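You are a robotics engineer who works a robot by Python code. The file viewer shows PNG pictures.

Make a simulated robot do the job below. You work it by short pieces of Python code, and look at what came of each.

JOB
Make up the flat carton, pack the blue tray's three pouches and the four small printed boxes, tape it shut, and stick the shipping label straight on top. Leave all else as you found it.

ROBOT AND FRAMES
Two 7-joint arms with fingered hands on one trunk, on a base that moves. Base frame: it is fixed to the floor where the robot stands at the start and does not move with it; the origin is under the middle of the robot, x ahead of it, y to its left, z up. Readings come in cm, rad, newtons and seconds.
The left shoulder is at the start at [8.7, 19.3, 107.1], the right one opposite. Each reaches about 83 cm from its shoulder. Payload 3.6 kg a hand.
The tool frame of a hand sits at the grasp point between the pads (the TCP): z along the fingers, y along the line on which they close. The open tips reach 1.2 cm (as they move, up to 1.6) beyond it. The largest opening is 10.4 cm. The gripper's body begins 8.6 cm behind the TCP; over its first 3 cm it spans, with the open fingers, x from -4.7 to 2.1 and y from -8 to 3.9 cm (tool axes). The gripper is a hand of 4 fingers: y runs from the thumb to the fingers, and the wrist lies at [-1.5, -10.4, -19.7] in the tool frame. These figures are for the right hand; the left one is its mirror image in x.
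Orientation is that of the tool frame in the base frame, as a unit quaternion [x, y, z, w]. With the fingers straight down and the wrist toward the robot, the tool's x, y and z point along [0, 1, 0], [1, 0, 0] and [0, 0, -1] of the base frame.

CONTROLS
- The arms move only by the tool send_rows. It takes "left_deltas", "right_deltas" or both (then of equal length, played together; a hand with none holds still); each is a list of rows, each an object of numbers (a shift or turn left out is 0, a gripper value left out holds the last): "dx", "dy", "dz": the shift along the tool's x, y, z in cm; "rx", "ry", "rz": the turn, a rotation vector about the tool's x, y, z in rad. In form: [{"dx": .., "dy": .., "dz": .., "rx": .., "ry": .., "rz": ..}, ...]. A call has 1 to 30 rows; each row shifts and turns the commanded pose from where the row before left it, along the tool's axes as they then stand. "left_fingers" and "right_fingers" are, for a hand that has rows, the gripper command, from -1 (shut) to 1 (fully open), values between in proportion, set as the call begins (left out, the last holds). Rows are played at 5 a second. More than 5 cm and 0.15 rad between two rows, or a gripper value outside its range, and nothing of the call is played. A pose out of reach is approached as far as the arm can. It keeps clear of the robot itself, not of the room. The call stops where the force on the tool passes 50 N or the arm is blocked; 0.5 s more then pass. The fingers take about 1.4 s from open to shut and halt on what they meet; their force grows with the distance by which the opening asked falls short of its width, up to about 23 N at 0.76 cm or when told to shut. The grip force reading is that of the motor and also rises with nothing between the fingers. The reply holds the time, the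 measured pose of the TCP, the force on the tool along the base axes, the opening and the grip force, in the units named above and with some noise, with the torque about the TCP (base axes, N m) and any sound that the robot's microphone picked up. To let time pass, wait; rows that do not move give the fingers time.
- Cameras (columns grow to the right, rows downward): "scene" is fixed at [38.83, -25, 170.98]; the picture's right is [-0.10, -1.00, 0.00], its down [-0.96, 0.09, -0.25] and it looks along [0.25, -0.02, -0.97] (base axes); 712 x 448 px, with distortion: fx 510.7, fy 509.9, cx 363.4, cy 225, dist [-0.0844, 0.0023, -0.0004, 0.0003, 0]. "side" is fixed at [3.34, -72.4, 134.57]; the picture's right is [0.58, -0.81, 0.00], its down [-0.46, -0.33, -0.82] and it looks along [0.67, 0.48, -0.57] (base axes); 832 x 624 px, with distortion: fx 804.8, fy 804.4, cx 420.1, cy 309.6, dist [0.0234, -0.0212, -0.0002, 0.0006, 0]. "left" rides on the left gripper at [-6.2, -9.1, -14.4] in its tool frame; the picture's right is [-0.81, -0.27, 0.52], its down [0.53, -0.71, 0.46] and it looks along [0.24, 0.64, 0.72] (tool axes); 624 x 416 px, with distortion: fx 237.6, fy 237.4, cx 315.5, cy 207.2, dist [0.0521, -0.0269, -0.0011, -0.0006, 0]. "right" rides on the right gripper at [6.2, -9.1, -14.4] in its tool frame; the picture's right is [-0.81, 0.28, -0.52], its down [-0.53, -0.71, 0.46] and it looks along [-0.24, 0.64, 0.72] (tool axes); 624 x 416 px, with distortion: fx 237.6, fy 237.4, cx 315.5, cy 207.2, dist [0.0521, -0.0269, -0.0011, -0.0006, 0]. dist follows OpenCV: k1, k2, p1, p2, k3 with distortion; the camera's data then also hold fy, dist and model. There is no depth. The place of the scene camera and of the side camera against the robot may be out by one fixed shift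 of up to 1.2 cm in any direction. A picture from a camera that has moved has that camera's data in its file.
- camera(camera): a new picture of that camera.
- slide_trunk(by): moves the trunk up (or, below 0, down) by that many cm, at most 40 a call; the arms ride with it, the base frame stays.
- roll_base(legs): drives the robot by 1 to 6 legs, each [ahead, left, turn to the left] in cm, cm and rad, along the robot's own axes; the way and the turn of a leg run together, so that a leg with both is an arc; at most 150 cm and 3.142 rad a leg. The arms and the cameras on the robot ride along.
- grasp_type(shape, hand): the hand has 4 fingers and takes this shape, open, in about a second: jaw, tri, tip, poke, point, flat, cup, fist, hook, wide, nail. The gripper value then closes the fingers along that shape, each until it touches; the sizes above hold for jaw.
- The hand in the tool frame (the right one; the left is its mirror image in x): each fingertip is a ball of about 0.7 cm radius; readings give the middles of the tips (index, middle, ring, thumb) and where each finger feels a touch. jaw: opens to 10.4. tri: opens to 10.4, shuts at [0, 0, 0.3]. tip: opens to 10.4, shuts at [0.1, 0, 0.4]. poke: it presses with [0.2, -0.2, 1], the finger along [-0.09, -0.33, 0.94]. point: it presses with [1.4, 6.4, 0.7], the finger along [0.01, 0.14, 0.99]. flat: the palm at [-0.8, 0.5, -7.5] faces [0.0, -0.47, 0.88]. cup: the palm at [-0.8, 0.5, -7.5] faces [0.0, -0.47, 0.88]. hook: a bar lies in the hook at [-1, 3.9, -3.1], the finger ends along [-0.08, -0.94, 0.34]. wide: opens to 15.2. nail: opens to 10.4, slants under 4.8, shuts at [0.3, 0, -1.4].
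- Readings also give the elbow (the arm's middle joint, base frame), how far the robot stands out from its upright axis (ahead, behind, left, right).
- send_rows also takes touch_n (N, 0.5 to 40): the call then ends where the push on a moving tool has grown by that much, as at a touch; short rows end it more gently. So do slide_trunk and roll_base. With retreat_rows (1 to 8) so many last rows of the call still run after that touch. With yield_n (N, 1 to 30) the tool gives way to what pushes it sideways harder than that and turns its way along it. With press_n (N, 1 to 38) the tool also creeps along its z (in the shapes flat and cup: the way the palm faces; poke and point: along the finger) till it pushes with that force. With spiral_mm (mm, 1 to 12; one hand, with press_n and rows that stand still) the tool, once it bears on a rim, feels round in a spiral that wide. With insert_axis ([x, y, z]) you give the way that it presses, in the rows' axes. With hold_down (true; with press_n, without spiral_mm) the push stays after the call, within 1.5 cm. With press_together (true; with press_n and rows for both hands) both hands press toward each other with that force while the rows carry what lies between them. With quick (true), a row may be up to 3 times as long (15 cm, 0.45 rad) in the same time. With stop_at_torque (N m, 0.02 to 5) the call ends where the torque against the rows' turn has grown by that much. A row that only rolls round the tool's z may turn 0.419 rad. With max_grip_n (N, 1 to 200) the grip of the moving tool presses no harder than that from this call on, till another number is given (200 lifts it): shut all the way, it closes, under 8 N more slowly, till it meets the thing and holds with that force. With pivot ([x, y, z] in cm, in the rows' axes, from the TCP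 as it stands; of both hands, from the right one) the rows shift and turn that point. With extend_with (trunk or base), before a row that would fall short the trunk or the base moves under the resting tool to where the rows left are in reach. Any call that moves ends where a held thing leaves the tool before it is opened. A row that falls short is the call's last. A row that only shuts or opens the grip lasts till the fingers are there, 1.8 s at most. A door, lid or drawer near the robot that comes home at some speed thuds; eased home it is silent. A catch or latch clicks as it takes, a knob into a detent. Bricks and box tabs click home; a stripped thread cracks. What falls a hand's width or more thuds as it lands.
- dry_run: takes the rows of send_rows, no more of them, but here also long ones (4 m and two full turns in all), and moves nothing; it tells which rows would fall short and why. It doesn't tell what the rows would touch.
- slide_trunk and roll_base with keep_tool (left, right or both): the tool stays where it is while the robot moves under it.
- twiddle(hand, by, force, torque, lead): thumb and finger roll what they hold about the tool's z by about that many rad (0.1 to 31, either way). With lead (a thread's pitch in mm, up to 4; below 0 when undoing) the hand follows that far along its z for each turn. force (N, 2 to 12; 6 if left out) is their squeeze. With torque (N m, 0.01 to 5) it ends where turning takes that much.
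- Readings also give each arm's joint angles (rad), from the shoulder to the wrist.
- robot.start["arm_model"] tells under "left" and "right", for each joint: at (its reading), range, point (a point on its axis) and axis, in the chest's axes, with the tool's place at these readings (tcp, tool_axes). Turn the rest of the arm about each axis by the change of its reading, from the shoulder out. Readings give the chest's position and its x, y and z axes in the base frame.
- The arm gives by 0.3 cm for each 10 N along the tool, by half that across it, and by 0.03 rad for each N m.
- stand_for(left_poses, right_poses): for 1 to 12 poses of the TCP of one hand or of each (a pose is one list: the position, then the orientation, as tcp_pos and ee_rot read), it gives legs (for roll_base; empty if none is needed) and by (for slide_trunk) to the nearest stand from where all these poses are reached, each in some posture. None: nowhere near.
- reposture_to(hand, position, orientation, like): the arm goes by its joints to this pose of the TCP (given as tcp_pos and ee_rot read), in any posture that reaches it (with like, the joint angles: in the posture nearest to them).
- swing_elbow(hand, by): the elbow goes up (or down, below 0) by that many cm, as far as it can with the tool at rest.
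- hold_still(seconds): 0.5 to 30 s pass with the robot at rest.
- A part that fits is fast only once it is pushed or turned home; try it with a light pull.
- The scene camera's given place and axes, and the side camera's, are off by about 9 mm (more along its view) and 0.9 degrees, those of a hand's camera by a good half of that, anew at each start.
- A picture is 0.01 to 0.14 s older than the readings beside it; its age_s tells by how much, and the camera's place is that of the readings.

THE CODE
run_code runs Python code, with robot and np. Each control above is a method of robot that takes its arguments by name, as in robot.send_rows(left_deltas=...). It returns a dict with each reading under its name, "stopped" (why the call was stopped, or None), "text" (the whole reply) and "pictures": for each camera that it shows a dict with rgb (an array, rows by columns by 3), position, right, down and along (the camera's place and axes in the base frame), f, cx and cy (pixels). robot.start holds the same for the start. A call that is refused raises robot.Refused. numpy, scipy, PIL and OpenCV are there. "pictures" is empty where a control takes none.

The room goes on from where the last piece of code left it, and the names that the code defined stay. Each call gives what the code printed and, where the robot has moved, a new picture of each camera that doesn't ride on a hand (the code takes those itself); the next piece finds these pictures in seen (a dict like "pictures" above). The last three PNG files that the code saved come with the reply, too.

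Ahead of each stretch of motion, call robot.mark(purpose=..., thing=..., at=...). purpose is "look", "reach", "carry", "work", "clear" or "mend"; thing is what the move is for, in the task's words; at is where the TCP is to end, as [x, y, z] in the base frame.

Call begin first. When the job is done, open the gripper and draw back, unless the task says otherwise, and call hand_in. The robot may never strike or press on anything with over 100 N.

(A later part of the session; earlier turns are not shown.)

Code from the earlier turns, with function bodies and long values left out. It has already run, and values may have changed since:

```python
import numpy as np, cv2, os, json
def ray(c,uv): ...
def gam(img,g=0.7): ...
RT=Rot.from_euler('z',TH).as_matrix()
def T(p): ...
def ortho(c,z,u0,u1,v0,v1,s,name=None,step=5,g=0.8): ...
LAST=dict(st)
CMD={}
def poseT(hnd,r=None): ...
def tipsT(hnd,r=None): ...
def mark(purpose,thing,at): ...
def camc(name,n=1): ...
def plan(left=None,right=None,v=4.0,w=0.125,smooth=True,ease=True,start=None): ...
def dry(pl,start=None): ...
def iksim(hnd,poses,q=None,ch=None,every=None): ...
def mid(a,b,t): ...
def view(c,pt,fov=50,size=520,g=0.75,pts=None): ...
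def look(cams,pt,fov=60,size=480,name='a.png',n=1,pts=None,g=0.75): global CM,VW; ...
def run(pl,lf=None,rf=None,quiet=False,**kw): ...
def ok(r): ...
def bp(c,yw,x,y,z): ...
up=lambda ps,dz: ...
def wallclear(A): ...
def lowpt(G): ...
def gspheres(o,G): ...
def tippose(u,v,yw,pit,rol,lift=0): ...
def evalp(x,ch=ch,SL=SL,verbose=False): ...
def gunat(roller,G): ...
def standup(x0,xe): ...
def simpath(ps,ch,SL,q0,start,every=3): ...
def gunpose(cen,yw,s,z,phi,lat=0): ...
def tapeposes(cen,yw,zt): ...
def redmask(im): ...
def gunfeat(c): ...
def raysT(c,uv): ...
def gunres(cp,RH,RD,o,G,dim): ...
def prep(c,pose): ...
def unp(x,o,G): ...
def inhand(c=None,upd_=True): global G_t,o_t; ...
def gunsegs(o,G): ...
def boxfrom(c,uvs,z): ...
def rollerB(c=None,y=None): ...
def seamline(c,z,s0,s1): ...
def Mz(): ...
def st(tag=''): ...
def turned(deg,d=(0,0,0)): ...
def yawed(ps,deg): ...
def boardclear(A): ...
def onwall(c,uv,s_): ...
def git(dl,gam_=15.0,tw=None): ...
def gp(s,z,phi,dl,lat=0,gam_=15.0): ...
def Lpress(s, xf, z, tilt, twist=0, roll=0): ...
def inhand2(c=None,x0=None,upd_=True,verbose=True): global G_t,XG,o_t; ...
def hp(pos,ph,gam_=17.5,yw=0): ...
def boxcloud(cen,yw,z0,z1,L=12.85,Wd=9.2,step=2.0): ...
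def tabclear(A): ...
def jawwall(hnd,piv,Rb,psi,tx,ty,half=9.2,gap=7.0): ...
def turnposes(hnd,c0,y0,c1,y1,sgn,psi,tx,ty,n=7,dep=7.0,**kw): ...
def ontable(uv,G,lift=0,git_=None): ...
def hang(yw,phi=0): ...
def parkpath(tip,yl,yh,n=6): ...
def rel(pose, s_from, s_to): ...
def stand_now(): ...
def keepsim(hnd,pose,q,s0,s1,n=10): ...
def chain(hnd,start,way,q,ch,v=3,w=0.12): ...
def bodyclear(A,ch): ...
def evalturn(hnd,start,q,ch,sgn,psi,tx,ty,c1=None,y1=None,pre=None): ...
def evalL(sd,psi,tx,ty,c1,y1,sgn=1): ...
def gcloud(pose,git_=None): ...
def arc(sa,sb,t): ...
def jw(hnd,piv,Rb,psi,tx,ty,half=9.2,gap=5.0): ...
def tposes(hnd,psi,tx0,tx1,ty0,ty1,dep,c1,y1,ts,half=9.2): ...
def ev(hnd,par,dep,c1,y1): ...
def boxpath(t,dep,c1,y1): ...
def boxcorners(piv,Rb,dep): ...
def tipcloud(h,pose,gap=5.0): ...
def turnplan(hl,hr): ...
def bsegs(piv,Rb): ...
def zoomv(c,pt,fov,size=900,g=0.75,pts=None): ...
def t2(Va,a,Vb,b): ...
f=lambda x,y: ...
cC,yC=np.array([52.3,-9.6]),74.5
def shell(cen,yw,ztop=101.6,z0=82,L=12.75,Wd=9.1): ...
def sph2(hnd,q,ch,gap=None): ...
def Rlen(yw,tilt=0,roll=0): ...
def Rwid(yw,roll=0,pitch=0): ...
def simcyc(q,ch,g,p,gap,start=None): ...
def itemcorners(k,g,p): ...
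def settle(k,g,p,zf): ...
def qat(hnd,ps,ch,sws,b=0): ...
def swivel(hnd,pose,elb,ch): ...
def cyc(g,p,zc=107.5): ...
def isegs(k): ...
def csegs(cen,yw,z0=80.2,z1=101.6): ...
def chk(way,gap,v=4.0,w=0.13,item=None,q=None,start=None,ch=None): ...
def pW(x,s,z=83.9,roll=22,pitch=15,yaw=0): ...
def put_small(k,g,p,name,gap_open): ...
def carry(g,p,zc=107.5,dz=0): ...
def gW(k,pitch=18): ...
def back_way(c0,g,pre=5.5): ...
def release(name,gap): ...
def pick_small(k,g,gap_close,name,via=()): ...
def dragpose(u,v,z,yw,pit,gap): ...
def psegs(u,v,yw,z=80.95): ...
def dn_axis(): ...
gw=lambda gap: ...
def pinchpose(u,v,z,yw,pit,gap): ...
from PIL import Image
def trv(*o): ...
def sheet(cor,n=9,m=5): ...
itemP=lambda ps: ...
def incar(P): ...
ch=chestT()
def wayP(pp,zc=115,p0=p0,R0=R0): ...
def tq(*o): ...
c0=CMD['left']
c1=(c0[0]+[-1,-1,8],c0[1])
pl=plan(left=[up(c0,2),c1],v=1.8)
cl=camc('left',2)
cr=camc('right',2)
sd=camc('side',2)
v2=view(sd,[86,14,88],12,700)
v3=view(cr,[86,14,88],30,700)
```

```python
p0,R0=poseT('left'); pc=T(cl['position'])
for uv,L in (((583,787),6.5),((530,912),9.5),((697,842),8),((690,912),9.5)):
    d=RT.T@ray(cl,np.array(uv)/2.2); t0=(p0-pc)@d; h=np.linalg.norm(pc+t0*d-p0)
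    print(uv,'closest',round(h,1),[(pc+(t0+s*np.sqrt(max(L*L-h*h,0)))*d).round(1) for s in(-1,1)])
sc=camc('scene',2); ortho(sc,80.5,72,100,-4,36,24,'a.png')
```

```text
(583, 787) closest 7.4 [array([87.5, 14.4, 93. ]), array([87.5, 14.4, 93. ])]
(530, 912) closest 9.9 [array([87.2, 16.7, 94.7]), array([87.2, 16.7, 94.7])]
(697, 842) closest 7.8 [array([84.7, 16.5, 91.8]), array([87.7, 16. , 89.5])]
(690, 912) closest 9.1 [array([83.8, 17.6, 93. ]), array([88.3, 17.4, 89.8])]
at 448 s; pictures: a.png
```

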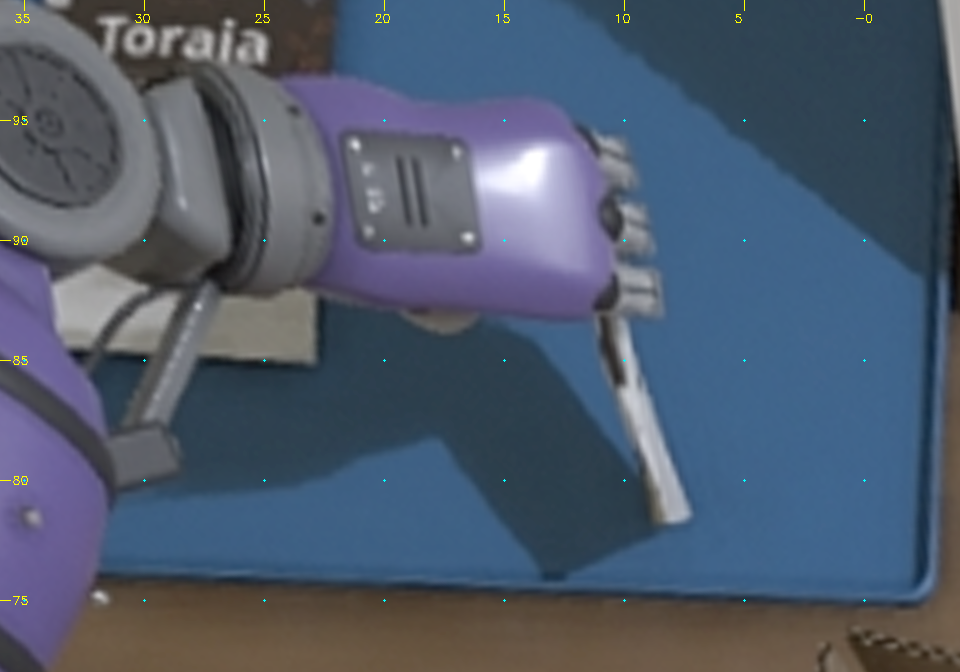

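```python
A_=np.array([[87.5,16.8,94.5],[88.5,17.4,89.5],[76.4,5,86.4],[77.7,7.3,83.2]]); M_=np.array([[84.2,9,90.5],[84.2,9.3,87.5]])
PLw=np.vstack([np.linspace(M_[0],A_[0],5),np.linspace(M_[1],A_[1],5),np.linspace(M_[0],A_[2],5),np.linspace(M_[1],A_[3],5)]); PL=(PLw-p0)@R0
def wayP(pp,zc):
    return [(p0+[-1.5,-1.5,6],mid(R0,pp[1],0.12)),(np.array([77,1,106.]),mid(R0,pp[1],0.5)),(np.r_[bp(cC,yC,-1,-10,zc)],mid(R0,pp[1],0.9)),(np.r_[pp[0][:2]+[1.5,-0.4],zc-2],pp[1]),(np.r_[pp[0][:2],100],pp[1]),pp]
for yaw in(-12,-20,-28):
  for roll,pit,x in((17,3,-1.5),(17,12,-1.5),(12,12,-2),(12,20,-2),(22,12,-1)):
    pp=pW(x,0,88,roll,pit,yaw); print(yaw,roll,pit,incar(pp[0]+(A_-p0)@R0@pp[1].T).round(1).tolist()); chk(wayP(pp,112),1,item=itemP)
```

```text
-12 17 3 [[3.7, -6.1, 94.0], [5.9, -5.9, 89.4], [-3.2, 8.9, 86.6], [-0.0, 8.1, 84.0]]
20 rows err 0.0 m 0.14 j4 | arm 2.5 hand 1.1 item 2.7 wall 5.7 board 21.3 | elb [ 51.  21. 111.] [ 1.18  0.86 -1.35  2.22  1.14 -1.25 -0.55]
-12 17 12 [[3.6, -5.4, 94.7], [5.7, -6.0, 90.0], [-2.8, 8.7, 85.3], [0.2, 7.3, 82.8]]
20 rows err 0.0 m 0.03 j4 | arm 2.7 hand 1.3 item 1.9 wall 5.1 board 21.7 | elb [ 50.  23. 111.] [ 1.12  0.91 -1.36  2.31  0.96 -1.18 -0.56]
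-12 12 12 [[3.7, -5.5, 94.1], [5.3, -6.0, 89.3], [-3.5, 8.8, 85.6], [-0.8, 7.4, 82.8]]
20 rows err 0.0 m 0.04 j4 | arm 2.8 hand 1.0 item 2.0 wall 5.1 board 21.7 | elb [ 49.  24. 111.] [ 1.08  0.95 -1.32  2.3   1.03 -1.09 -0.63]
-12 12 20 [[3.7, -4.8, 94.6], [5.2, -6.0, 89.9], [-3.4, 8.4, 84.5], [-0.7, 6.6, 81.9]]
20 rows err 3.0 m 0.00 j4 | arm 2.8 hand 0.3 item 1.4 wall 4.4 board 22.1 | elb [ 47.  25. 111.] [ 1.01  1.   -1.32  2.37  0.85 -1.01 -0.63]
-12 22 12 [[3.5, -5.3, 95.2], [6.0, -5.9, 90.7], [-2.1, 8.7, 85.1], [1.1, 7.2, 82.9]]
20 rows err 0.0 m 0.02 j4 | arm 2.5 hand 1.3 item 1.9 wall 5.2 board 21.7 | elb [ 51.  22. 111.] [ 1.16  0.87 -1.41  2.32  0.91 -1.27 -0.5 ]
-20 17 3 [[2.8, -6.8, 94.0], [5.0, -6.8, 89.4], [-1.9, 9.1, 86.6], [1.1, 7.8, 84.0]]
20 rows err 0.0 m 0.16 j4 | arm 2.5 hand 1.1 item 2.8 wall 5.9 board 21.5 | elb [ 51.  21. 111.] [ 1.18  0.84 -1.35  2.2   1.19 -1.27 -0.71]
-20 17 12 [[2.8, -6.1, 94.7], [4.8, -6.9, 90.0], [-1.6, 8.8, 85.3], [1.2, 7.0, 82.8]]
20 rows err 0.0 m 0.05 j4 | arm 2.7 hand 1.0 item 2.0 wall 5.3 board 21.9 | elb [ 50.  23. 111.] [ 1.12  0.91 -1.34  2.29  1.04 -1.18 -0.74]
-20 12 12 [[2.9, -6.3, 94.1], [4.4, -7.0, 89.3], [-2.3, 8.9, 85.6], [0.3, 7.2, 82.8]]
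20 rows err 0.0 m 0.07 j4 | arm 2.8 hand 0.1 item 2.0 wall 5.4 board 21.9 | elb [ 49.  24. 111.] [ 1.09  0.94 -1.3   2.27  1.12 -1.11 -0.81]
-20 12 20 [[3.0, -5.6, 94.6], [4.3, -6.9, 89.9], [-2.2, 8.5, 84.5], [0.2, 6.4, 81.9]]
20 rows err 1.0 m 0.00 j4 | arm 2.8 hand -0.8 item 1.5 wall 4.7 board 22.2 | elb [ 47.  25. 112.] [ 1.01  1.   -1.29  2.34  0.98 -1.   -0.84]
-20 22 12 [[2.8, -5.9, 95.2], [5.1, -6.8, 90.7], [-0.9, 8.7, 85.1], [2.1, 6.9, 82.9]]
20 rows err 0.0 m 0.04 j4 | arm 2.6 hand 1.5 item 2.1 wall 5.3 board 21.9 | elb [ 50.  22. 111.] [ 1.16  0.88 -1.39  2.31  0.97 -1.27 -0.67]
-28 17 3 [[1.8, -7.3, 94.0], [4.0, -7.7, 89.4], [-0.6, 9.1, 86.6], [2.1, 7.4, 84.0]]
20 rows err 0.0 m 0.18 j4 | arm 2.4 hand 1.2 item 3.0 wall 6.0 board 21.7 | elb [ 52.  20. 111.] [ 1.19  0.83 -1.35  2.18  1.24 -1.3  -0.85]
-28 17 12 [[1.9, -6.6, 94.7], [3.8, -7.7, 90.0], [-0.4, 8.7, 85.3], [2.1, 6.6, 82.8]]
20 rows err 0.0 m 0.08 j4 | arm 2.7 hand 0.2 item 2.4 wall 5.5 board 22.1 | elb [ 50.  23. 111.] [ 1.12  0.9  -1.33  2.27  1.11 -1.2  -0.91]
-28 12 12 [[1.9, -6.9, 94.1], [3.4, -7.8, 89.3], [-1.1, 8.8, 85.6], [1.2, 6.8, 82.8]]
20 rows err 0.0 m 0.11 j4 | arm 2.7 hand -0.6 item 2.2 wall 5.6 board 22.1 | elb [ 49.  23. 111.] [ 1.09  0.92 -1.28  2.24  1.21 -1.14 -0.99]
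-28 12 20 [[2.2, -6.2, 94.6], [3.3, -7.7, 89.9], [-1.0, 8.5, 84.5], [1.1, 6.0, 81.9]]
20 rows err 0.0 m 0.02 j4 | arm 2.8 hand -1.6 item 1.8 wall 4.9 board 22.4 | elb [ 47.  25. 112.] [ 1.02  0.99 -1.27  2.3   1.1  -1.02 -1.04]
-28 22 12 [[1.9, -6.3, 95.2], [4.1, -7.6, 90.7], [0.4, 8.6, 85.1], [3.0, 6.4, 82.9]]
20 rows err 0.0 m 0.05 j4 | arm 2.6 hand 0.9 item 2.5 wall 5.4 board 22.1 | elb [ 50.  22. 111.] [ 1.15  0.88 -1.38  2.3   1.02 -1.27 -0.83]
at 448 s; pictures: none, as the robot has not moved
```

```python
pp=pW(-1.5,0,88.5,17,2,-26); way=wayP(pp,113.5); pl,c,q=chk(way,1,v=3.4,item=itemP); assert c>0.8
r=dry(pl); assert 'every row is in reach' in r['text']
P=pl['left']; k=[i for i,p_ in enumerate(P) if np.linalg.norm(p_[0][:2]-pp[0][:2])<2.2][0]
pl,c,q=chk(way[:4],1,v=3.4,item=itemP)
mark('carry','Flores pouch',pp[0]); r=run(pl)
look(['scene','left','right'],poseT('left')[0]+[0,0,-4],fov=[40,100,90],size=640,name='a.png')
```

```text
24 rows err 0.0 m 0.19 j4 | arm 2.9 hand 1.2 item 3.7 wall 6.0 board 21.0 | elb [ 52.  20. 112.] [ 1.23  0.83 -1.38  2.18  1.26 -1.29 -0.8 ]
every row is in reach
17 rows err 0.0 m 0.28 j4 | arm 16.3 hand 7.7 item 3.7 wall 6.0 board 21.6 | elb [ 57.  18. 123.] [ 1.7   0.77 -1.07  2.23  1.87 -1.64 -0.59]
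t 451.4 
L p [ 53.46 -11.24 111.38] y [-0.63 -0.72 -0.29] z [ 0.22  0.2  -0.96] F [-0.   0.3 -1.1] M [-0.04 -0.02  0.03] gap 0.13 10.5 elb [ 57.  18. 122.] q [ 1.68  0.77 -1.04  2.23  1.86 -1.66 -0.58] touch
at 451 s; pictures: scene, side, a.png
```

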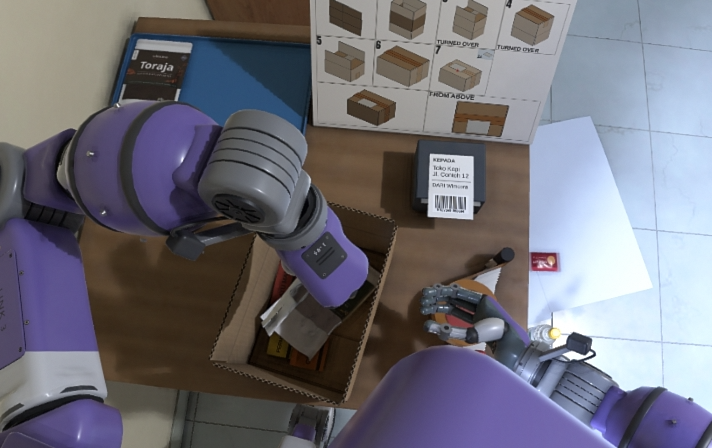

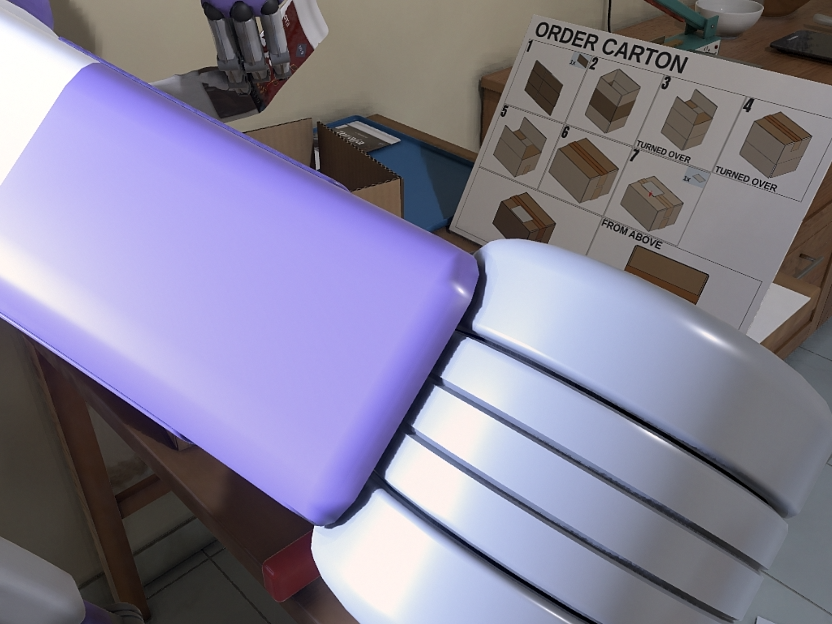

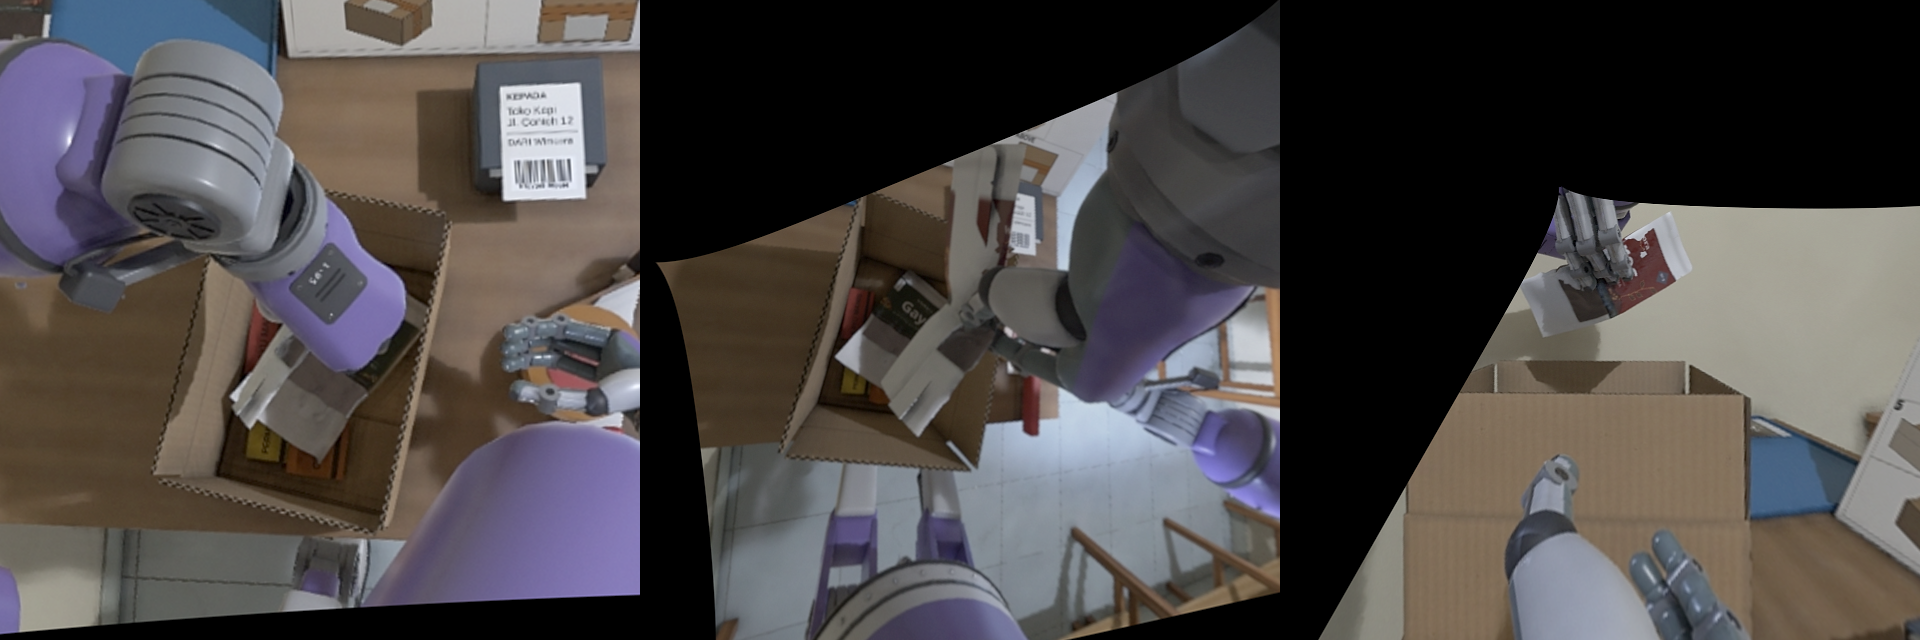

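```python
pp=pW(-1.2,0.3,87.5,17,2,-26); pl,c,q=chk([(np.r_[pp[0][:2],101],pp[1]),pp],5,v=3.6,item=itemP); assert c>0.4
r=ok(run(pl)); c0=CMD['left']; mark('clear','Flores pouch',up(c0,6)[0])
r=run({'left':[c0]*3+[up(c0,0.8),up(c0,3),up(c0,6)]},lf=gw(4.5))
look(['scene','left'],bp(cC,yC,0,0,84),fov=[30,80],size=700,name='a.png')
```

```text
8 rows err 0.0 m 0.18 j4 | arm 2.1 hand 1.4 item 3.4 wall 10.4 board 31.5 | elb [ 51.  21. 111.] [ 1.19  0.83 -1.36  2.17  1.23 -1.29 -0.82]
t 455.1 
L p [ 51.75 -10.61  87.56] y [-0.63 -0.72 -0.3 ] z [ 0.22  0.2  -0.95] F [-0.6 -1.6  1.6] M [0.08 0.01 0.01] gap 0.08 13.8 elb [ 52.  20. 111.] q [ 1.2   0.83 -1.37  2.17  1.24 -1.29 -0.81] touch 
t 457.6 
L p [ 51.7  -10.64  93.42] y [-0.63 -0.72 -0.29] z [ 0.22  0.19 -0.96] F [-0.5 -0.7  0.1] M [ 0.02  0.01 -0.04] gap 4.51 0.1 elb [ 53.  21. 114.] q [ 1.29  0.85 -1.29  2.27  1.36 -1.39 -0.74] touch
at 458 s; pictures: scene, side, a.png
```

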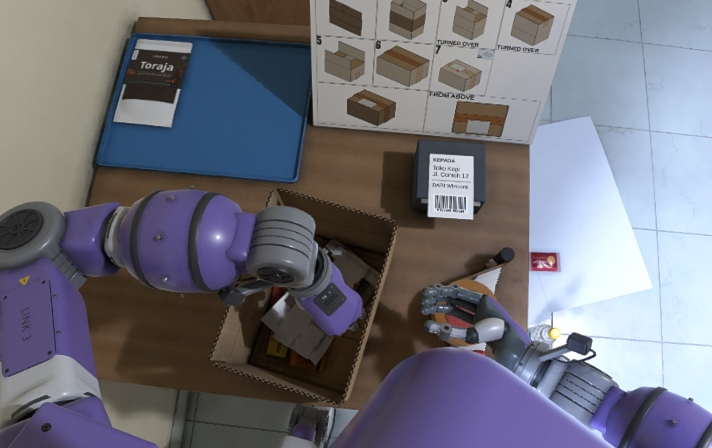

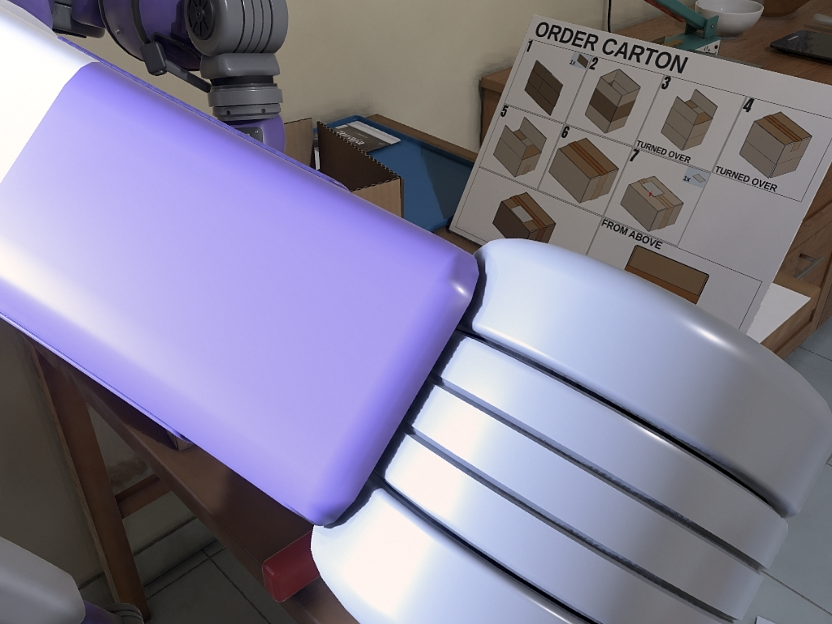

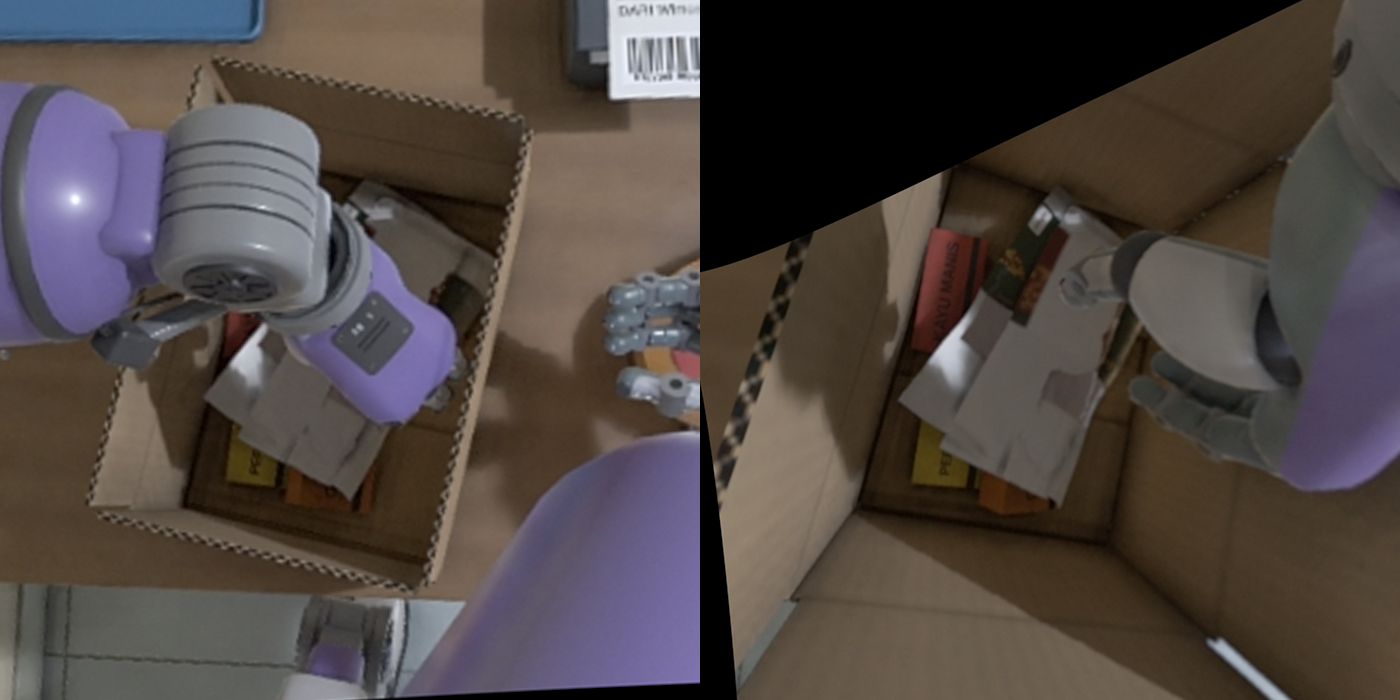

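```python
c0=CMD['left']
for yw in(45,60,75):
  for pit in (15,22):
    gd=dragpose(89,26,81.5,yw,pit,3.5)
    way=[(np.r_[c0[0][:2]+[1.0,0],99],c0[1]),(np.r_[bp(cC,yC,1,-7,106.5)],mid(c0[1],gd[1],0.25)),(np.array([76,8,103.]),mid(c0[1],gd[1],0.7)),(gd[0]+[-2,-3,7],mid(c0[1],gd[1],0.98)),up(gd,1.3)]
    print(yw,pit); pl,c,q=chk(way,3.5)
    ge=(gd[0]+[-8.3,-17,0],gd[1]); pl2,c,q2=chk([gd,ge],3.5,q=q,start=way[-1])
```

```text
45 15
20 rows err 2.3 m 0.00 j4 | arm 8.3 hand 1.5 item 9.0 wall 0.8 board 23.6 | elb [ 54.  18. 113.] [ 1.36  0.67 -0.77  0.03  1.92 -0.9  -1.8 ]
7 rows err 3.0 m 0.20 j4 | arm 13.2 hand 10.9 item 9.0 wall 2.0 board 99.0 | elb [ 47.  26. 113.] [ 0.97  1.05 -1.07  1.41  1.08 -0.46 -0.23]
45 22
20 rows err 0.0 m 0.20 j4 | arm 8.3 hand 1.5 item 9.0 wall 0.3 board 23.7 | elb [ 52.  21. 112.] [ 1.15  0.84 -0.82  0.47  1.94 -0.67 -1.63]
7 rows err 0.0 m 0.37 j4 | arm 12.5 hand 9.8 item 9.0 wall 2.2 board 99.0 | elb [ 46.  27. 112.] [ 0.92  1.05 -1.05  1.49  0.71 -0.45  0.03]
60 15
21 rows err 0.0 m 0.20 j4 | arm 8.3 hand 1.5 item 9.0 wall 0.5 board 24.5 | elb [ 51.  21. 113.] [ 1.17  0.86 -0.9   0.55  1.74 -0.59 -1.11]
7 rows err 0.0 m 0.47 j4 | arm 11.3 hand 7.6 item 9.0 wall 3.6 board 99.0 | elb [ 46.  26. 112.] [ 0.95  1.03 -1.06  1.5   0.61 -0.6   0.39]
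60 22
21 rows err 0.0 m 0.20 j4 | arm 8.3 hand 1.5 item 9.0 wall 0.3 board 24.7 | elb [ 50.  24. 113.] [ 1.11  0.94 -1.01  0.77  1.56 -0.42 -0.85]
7 rows err 0.0 m 0.71 j4 | arm 9.1 hand 6.3 item 9.0 wall 5.1 board 99.0 | elb [ 46.  26. 110.] [ 0.85  0.99 -0.95  1.55  0.38 -0.69  0.44]
75 15
22 rows err 0.0 m 0.20 j4 | arm 8.3 hand 1.5 item 9.0 wall 0.7 board 24.7 | elb [ 50.  23. 113.] [ 1.16  0.92 -1.05  0.77  1.28 -0.47 -0.3 ]
7 rows err 0.0 m 0.70 j4 | arm 8.2 hand 4.7 item 9.0 wall 5.8 board 99.0 | elb [ 47.  25. 111.] [ 0.94  0.97 -1.03  1.53  0.39 -0.82  0.74]
75 22
22 rows err 0.0 m 0.19 j4 | arm 8.3 hand 1.5 item 9.0 wall 0.7 board 24.7 | elb [ 50.  24. 113.] [ 1.14  0.95 -1.1   0.89  0.9  -0.45  0.04]
7 rows err 0.0 m 0.83 j4 | arm 5.9 hand 3.4 item 9.0 wall 6.2 board 99.0 | elb [ 47.  24. 109.] [ 0.9   0.93 -1.    1.56  0.23 -0.93  0.75]
at 458 s; pictures: none, as the robot has not moved
```

```python
gd=dragpose(89,25.6,81.5,65,22,3.5)
for m in ([79,0,101],[82,3,98]):
    way=[(np.r_[c0[0][:2]+[1.0,0],99],c0[1]),(np.r_[bp(cC,yC,0,-8,106.5)],mid(c0[1],gd[1],0.2)),(np.array(m,float),mid(c0[1],gd[1],0.55)),(gd[0]+[0,-7,7],mid(c0[1],gd[1],0.9)),up(gd,1.3)]
    pl,c,q=chk(way,3.5); o=iksim('left',pl['left']); print([float(round(wallclear(sph2('left',x[0],ch,3.5)),1)) for x in o])
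r=dry(pl)
```

```text
21 rows err 0.0 m 0.22 j4 | arm 8.2 hand 1.5 item 9.0 wall 5.4 board 14.4 | elb [ 49.  24. 112.] [ 1.09  0.95 -0.99  0.84  1.27 -0.41 -0.51]
[10.4, 10.6, 10.4, 10.7, 10.9, 10.2, 9.1, 8.2, 7.5, 7.0, 6.5, 6.0, 5.6, 5.4, 5.4, 5.5, 5.9, 6.0, 6.2, 5.5, 5.4]
21 rows err 0.0 m 0.21 j4 | arm 8.2 hand 1.5 item 9.0 wall 5.4 board 13.8 | elb [ 49.  24. 112.] [ 1.09  0.95 -0.98  0.84  1.26 -0.42 -0.51]
[10.4, 10.6, 10.4, 10.7, 10.9, 10.0, 9.0, 8.2, 7.6, 7.2, 7.1, 6.9, 6.5, 6.2, 6.0, 6.0, 6.1, 6.0, 6.1, 5.5, 5.4]
every row is in reach
at 458 s; pictures: scene, side
```

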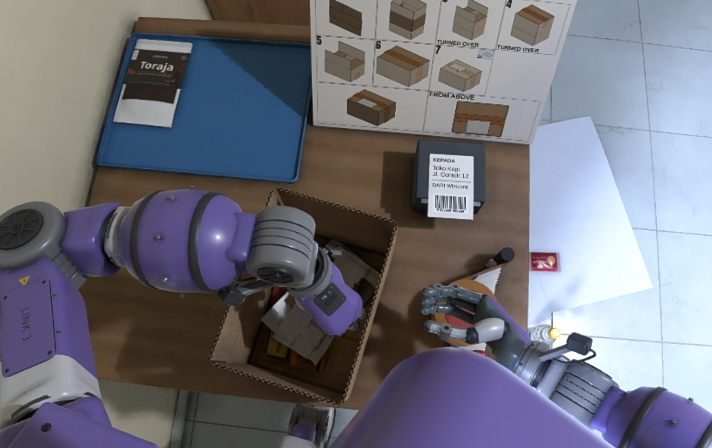

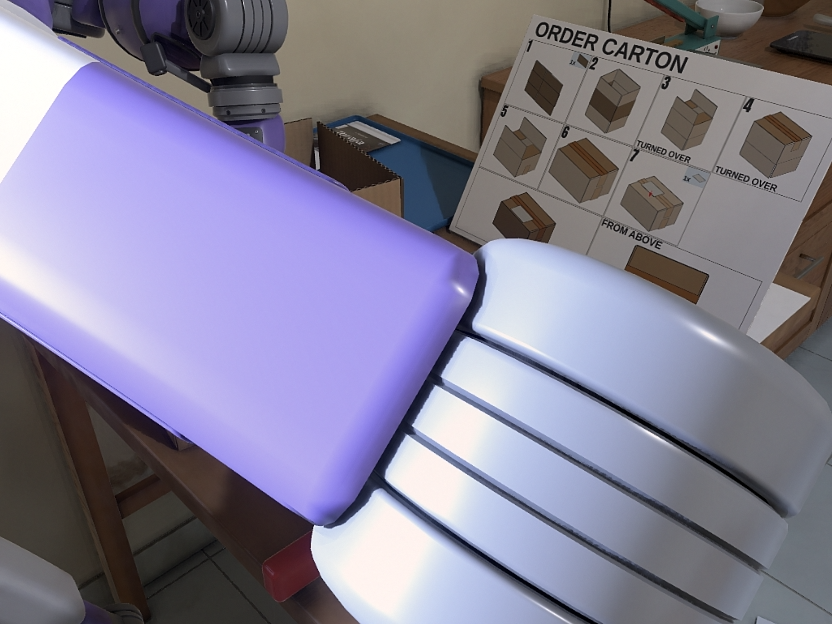

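```python
mark('reach','Toraja pouch',gd[0]); ok(run(pl,lf=gw(3.5),quiet=True))
r=run({'left':[up(gd,z) for z in np.arange(0.9,-1.0,-0.3)]},touch_n=2); print(tipsT('left')); assert r['stopped'] and tipsT('left')[[0,3],2].max()<82.1
c0=CMD['left']; ge=(c0[0]+[-8.2,-15.5,0],c0[1]); pl=plan(left=[ge],v=1.4); pl['left']=[c0]*2+pl['left']
mark('work','Toraja pouch',ge[0]); r=run(pl,press_n=3,insert_axis=dn_axis()); print(tipsT('left'))
a=ortho(camc('scene',2),80.8,72,100,0,26,28); b=ortho(camc('left',2),80.8,72,100,0,26,28); Image.fromarray(np.hstack([a,b])).save('b.png')
```

```text
t 463.9 stopped: stopped in row 6 (left hand): the force on the tool changed by as much as was asked; the commanded pose now li
L p [89.01 25.76 82.06] y [ 0.89 -0.44  0.05] z [ 0.21  0.31 -0.93] F [ 0.   0.6 -0.1] M [-0.02 -0.02 -0.01] gap 3.38 0.0 elb [ 50.  23. 112.] q [ 1.07  0.92 -0.95  0.79  1.3  -0.41 -0.57] touch 
[[90.97 24.28 81.61]
 [91.73 25.7  82.25]
 [92.42 27.   83.27]
 [86.88 26.97 81.65]]
t 467.5 
L p [80.97 10.23 81.7 ] y [ 0.89 -0.44  0.06] z [ 0.21  0.31 -0.93] F [0.7 1.2 4.3] M [ 0.   -0.01  0.03] gap 2.62 0.5 elb [ 45.  25. 108.] q [ 0.75  0.93 -0.78  1.54  0.33 -0.77  0.43] touch [[-1.0, 2.16, 1.24], None, None, [-0.14, -2.25, 1.27]]
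[[82.75  9.05 81.2 ]
 [83.21 10.44 81.79]
 [83.37 11.9  82.86]
 [79.35 11.35 81.46]]
at 468 s; pictures: scene, side, b.png
```

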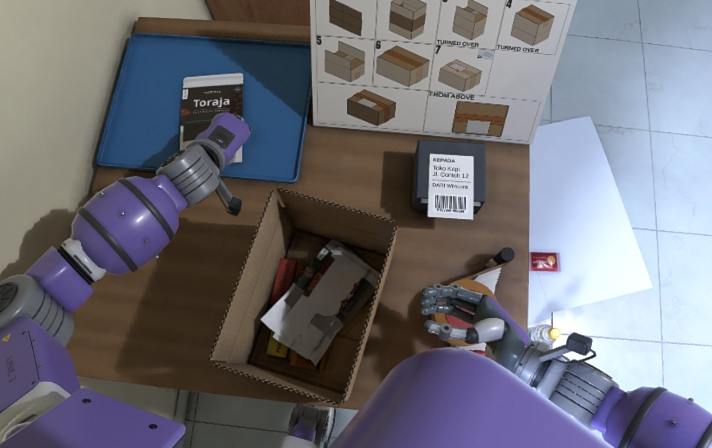

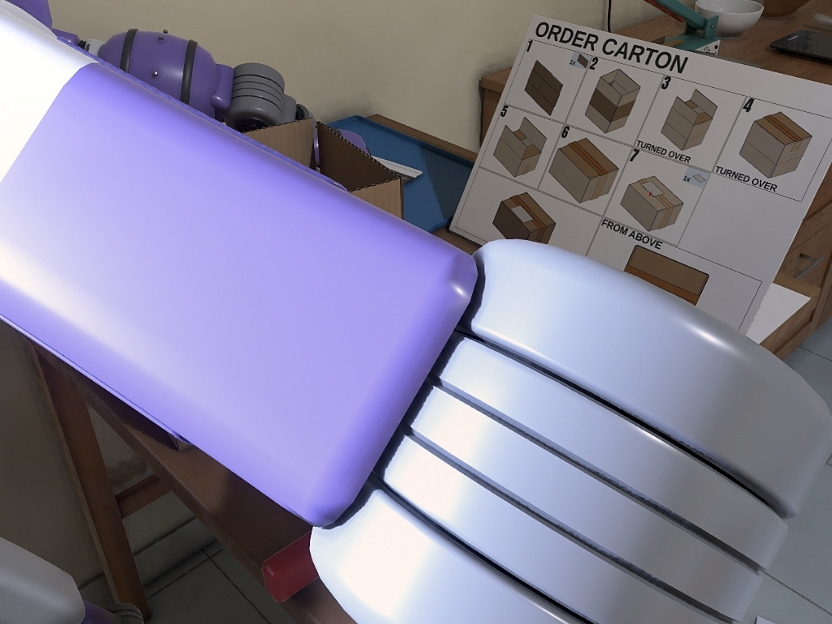

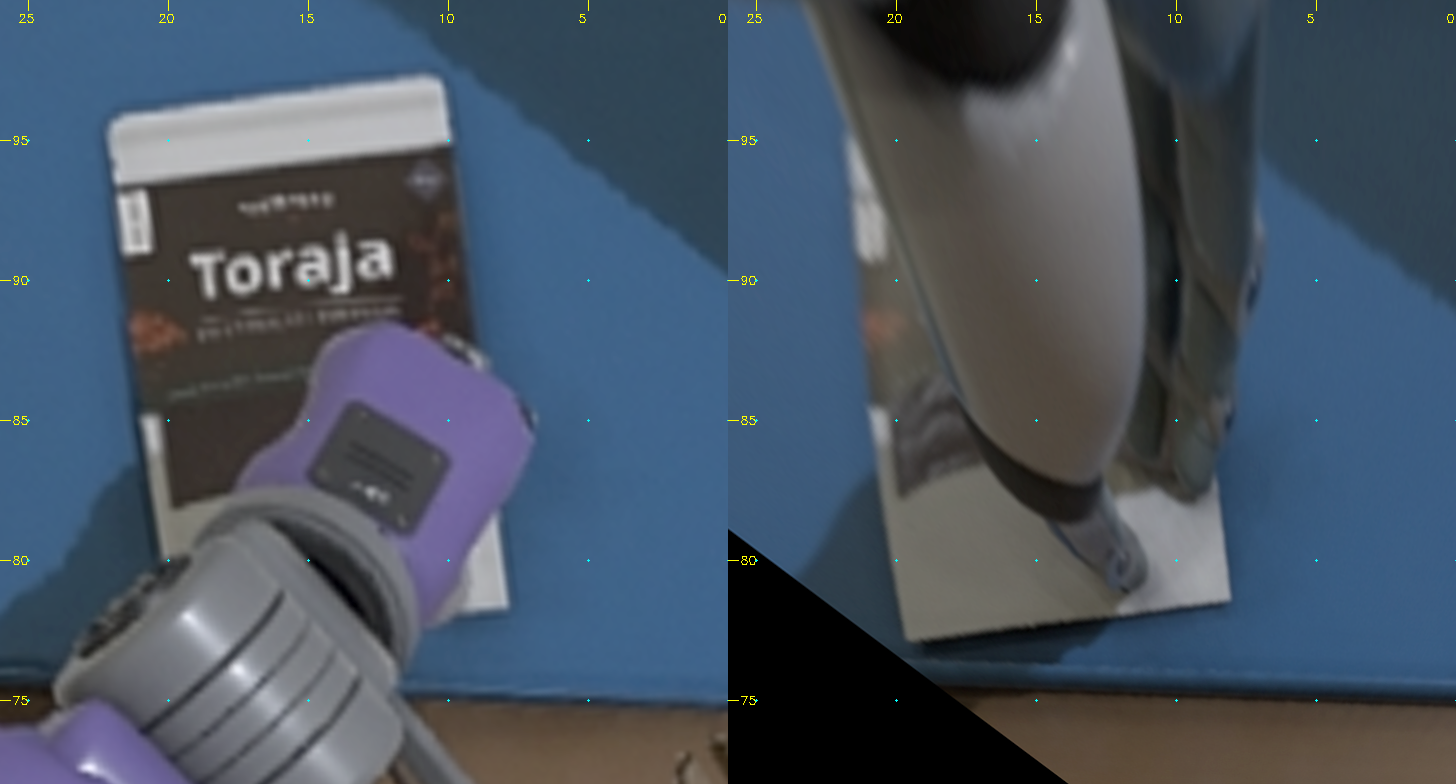

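```python
c0=CMD['left']; pz=pinchpose(85,14.75,80.5,7,22,12.4)
way=[up(c0,2.2),((c0[0]+pz[0])/2+[0,0,3.6],mid(c0[1],pz[1],0.5)),up(pz,3.0),up(pz,1.6)]
pl,c,q=chk(way,12.4); r=dry({'left':pl['left']+[up(pz,-0.6)]}); assert 'every row is in reach' in r['text'] and c>0.5
mark('reach','Toraja pouch',pz[0])
P=pl['left']; ok(run({'left':P[:2]},quiet=True)) if False else None
print([p_[0].round(1).tolist() for p_ in P])
```

```text
10 rows err 0.0 m 0.63 j4 | arm 9.1 hand 6.3 item 9.0 wall 3.8 board 99.0 | elb [ 51.  21. 112.] [ 1.13  0.83 -0.88  0.66  2.   -0.98 -2.  ]
every row is in reach
[[81.0, 10.2, 83.6], [81.2, 10.4, 84.2], [81.7, 11.0, 84.6], [82.4, 11.8, 84.8], [83.0, 12.5, 84.9], [83.6, 13.1, 84.8], [84.3, 13.9, 84.6], [84.9, 14.5, 84.3], [85.1, 14.8, 83.9], [85.1, 14.8, 82.5]]
at 468 s; pictures: scene, side
```

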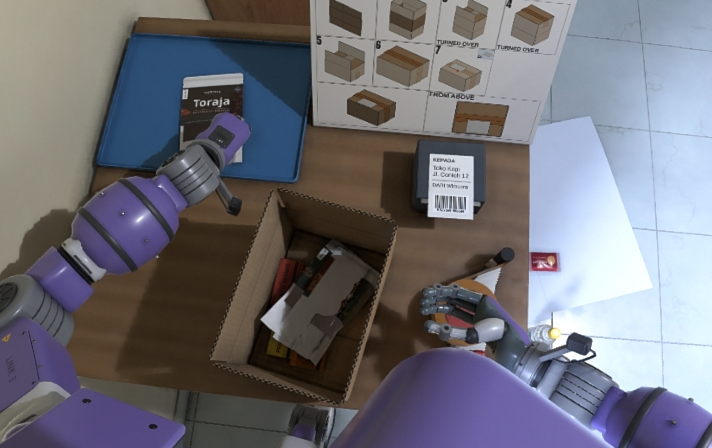

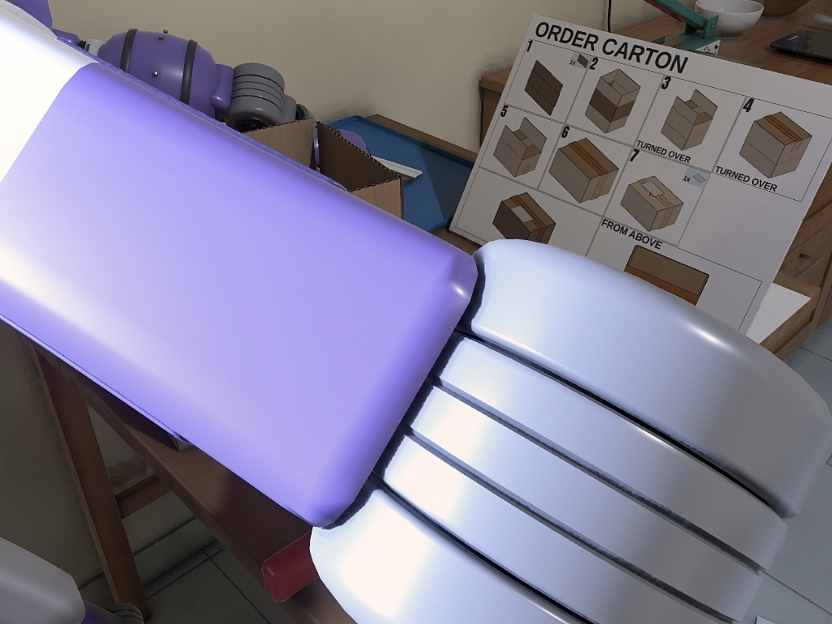

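```python
ok(run(pl,lf=gw(12.4),quiet=True)); print(LAST['left_finger_gap'])
r=run({'left':[up(pz,z) for z in np.arange(1.3,-0.8,-0.3)]},touch_n=2); print(tipsT('left'))
look(['left','scene'],[85,15,81],fov=[75,18],size=700,name='b.png')
```

```text
12.52
t 471.9 stopped: stopped in row 7 (left hand): the force on the tool changed by as much as was asked; the commanded pose now li
L p [85.26 14.88 80.79] y [ 0.12 -0.99  0.02] z [ 0.38  0.02 -0.93] F [-0.3  0.9 -0.1] M [ 0.07 -0.01  0.01] gap 12.47 0.1 elb [ 52.  20. 110.] q [ 1.13  0.78 -0.83  0.57  1.97 -0.99 -2.06] touch [None, None, None, [-0.31, -7.1, 0.19]]
[[85.41  7.9  80.94]
 [86.95  8.08 81.55]
 [88.34  8.3  82.49]
 [84.37 21.81 80.93]]
at 472 s; pictures: scene, side, b.png
```

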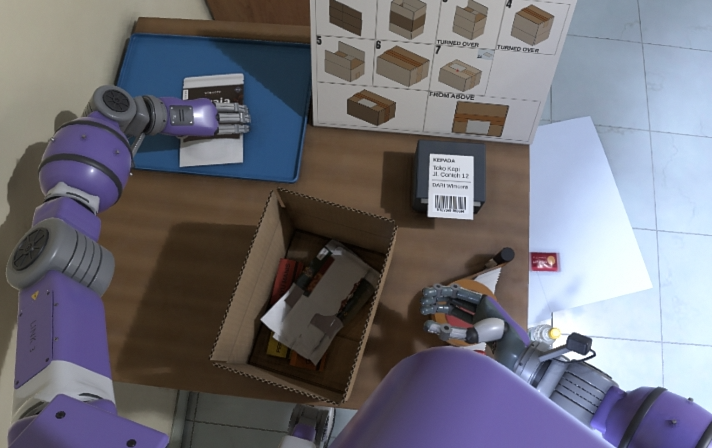

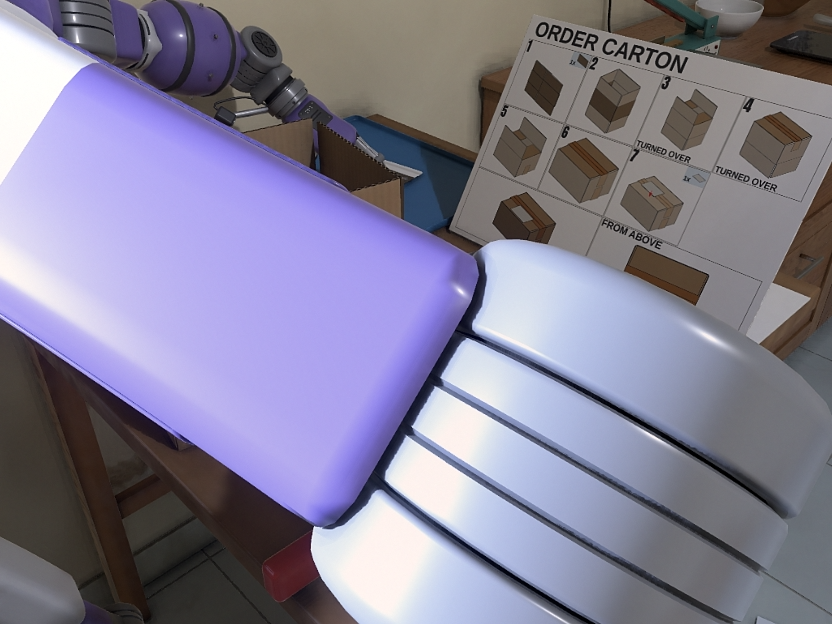

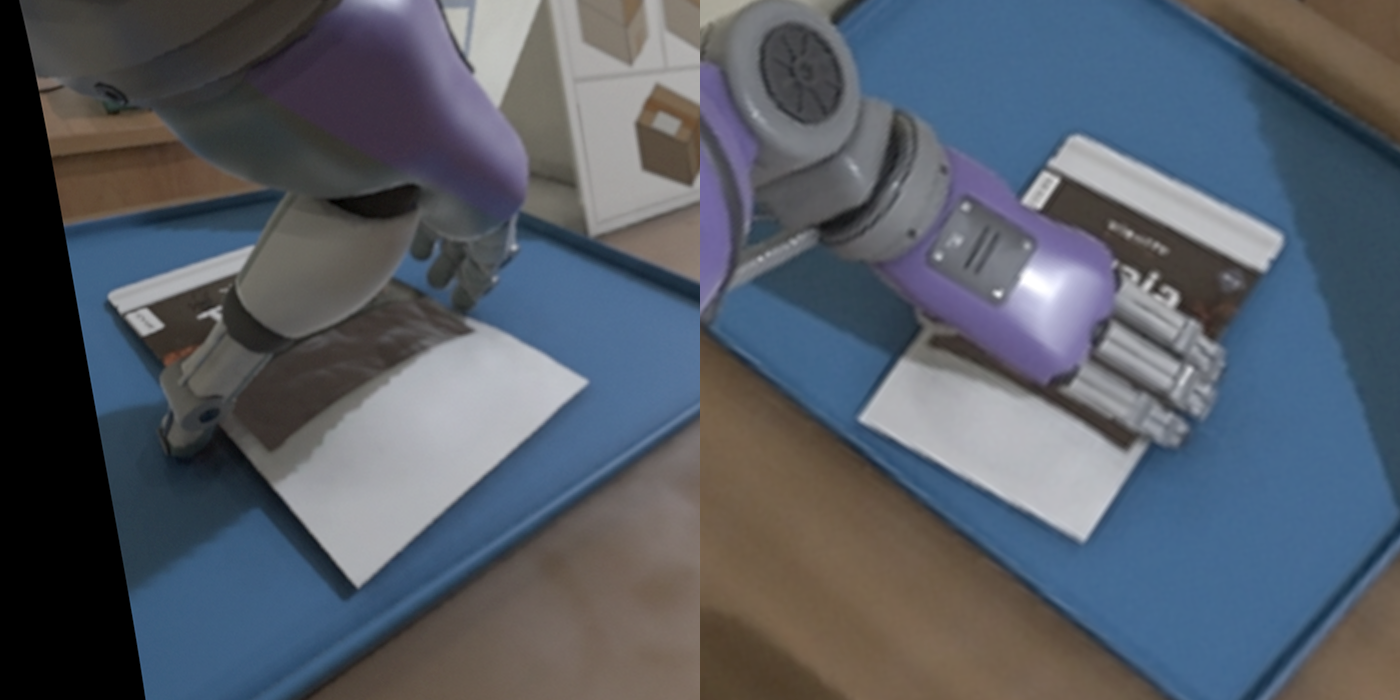

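```python
c0=CMD['left']; c1=up(c0,0.55)
r=run({'left':[up(c0,0.2),up(c0,0.4)]+[c1]*8},lf=-1,max_grip_n=200); print(tipsT('left'))
for i in range(2):
    if r['left_finger_gap']<1.6: break
    r=run({'left':[CMD['left']]*5},lf=-1)
look(['left','side','scene'],[85,15,82],fov=[75,14,18],size=640,name='b.png')
if r['left_finger_gap']<1.6 and r['left_grasp_force']>15:
    c0=CMD['left']; c1=(c0[0]+[-1.5,-3,8],c0[1]); mark('carry','Toraja pouch',pW(-1.5,1.3,87.3,17,3,12)[0])
    pl=plan(left=[up(c0,2),c1],v=1.8); r=run(pl); print(tipsT('left'))
    look(['scene','side','left'],poseT('left')[0]+[0,1,-2],fov=[24,22,100],size=640,name='a.png')
```

```text
t 474.4 
L p [85.18 14.8  81.59] y [ 0.12 -0.99  0.03] z [ 0.38  0.02 -0.93] F [-0.2  0.5  2.8] M [-0.15 -0.02  0.01] gap 8.35 0.0 elb [ 51.  20. 111.] q [ 1.12  0.8  -0.82  0.61  1.97 -0.99 -2.04] touch [None, None, None, [-0.27, -5.99, 0.91]]
[[85.46  9.16 81.19]
 [86.81 11.29 81.78]
 [88.09 11.43 82.7 ]
 [84.74 20.28 81.26]]
t 476.0 
L p [85.22 14.61 81.68] y [ 0.12 -0.99  0.03] z [ 0.38  0.01 -0.93] F [-0.1 -0.8  5. ] M [-0.12 -0.04 -0.02] gap 2.85 23.0 elb [ 51.  20. 111.] q [ 1.11  0.8  -0.82  0.62  1.98 -0.99 -2.04] touch [[-0.93, 2.48, 1.25], None, None, None]
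t 477.4 
L p [85.21 14.87 81.6 ] y [ 0.12 -0.99  0.03] z [ 0.38  0.02 -0.92] F [ 0.  -0.6  5.8] M [-0.02 -0.02  0.  ] gap 0.42 22.9 elb [ 51.  20. 111.] q [ 1.11  0.8  -0.82  0.62  1.97 -0.99 -2.03] touch 
t 479.3 
L p [83.64 11.76 89.66] y [ 0.12 -0.99  0.02] z [ 0.38  0.02 -0.93] F [-0.1  0.2 -1.2] M [ 0.02 -0.03 -0.02] gap 0.37 10.3 elb [ 48.  26. 114.] q [ 1.07  1.03 -0.85  1.15  1.87 -0.91 -1.62] touch 
[[83.45 10.57 89.21]
 [84.84 11.89 89.61]
 [86.17 12.09 90.67]
 [83.15 12.1  89.37]]
at 479 s; pictures: scene, side, b.png, a.png
```

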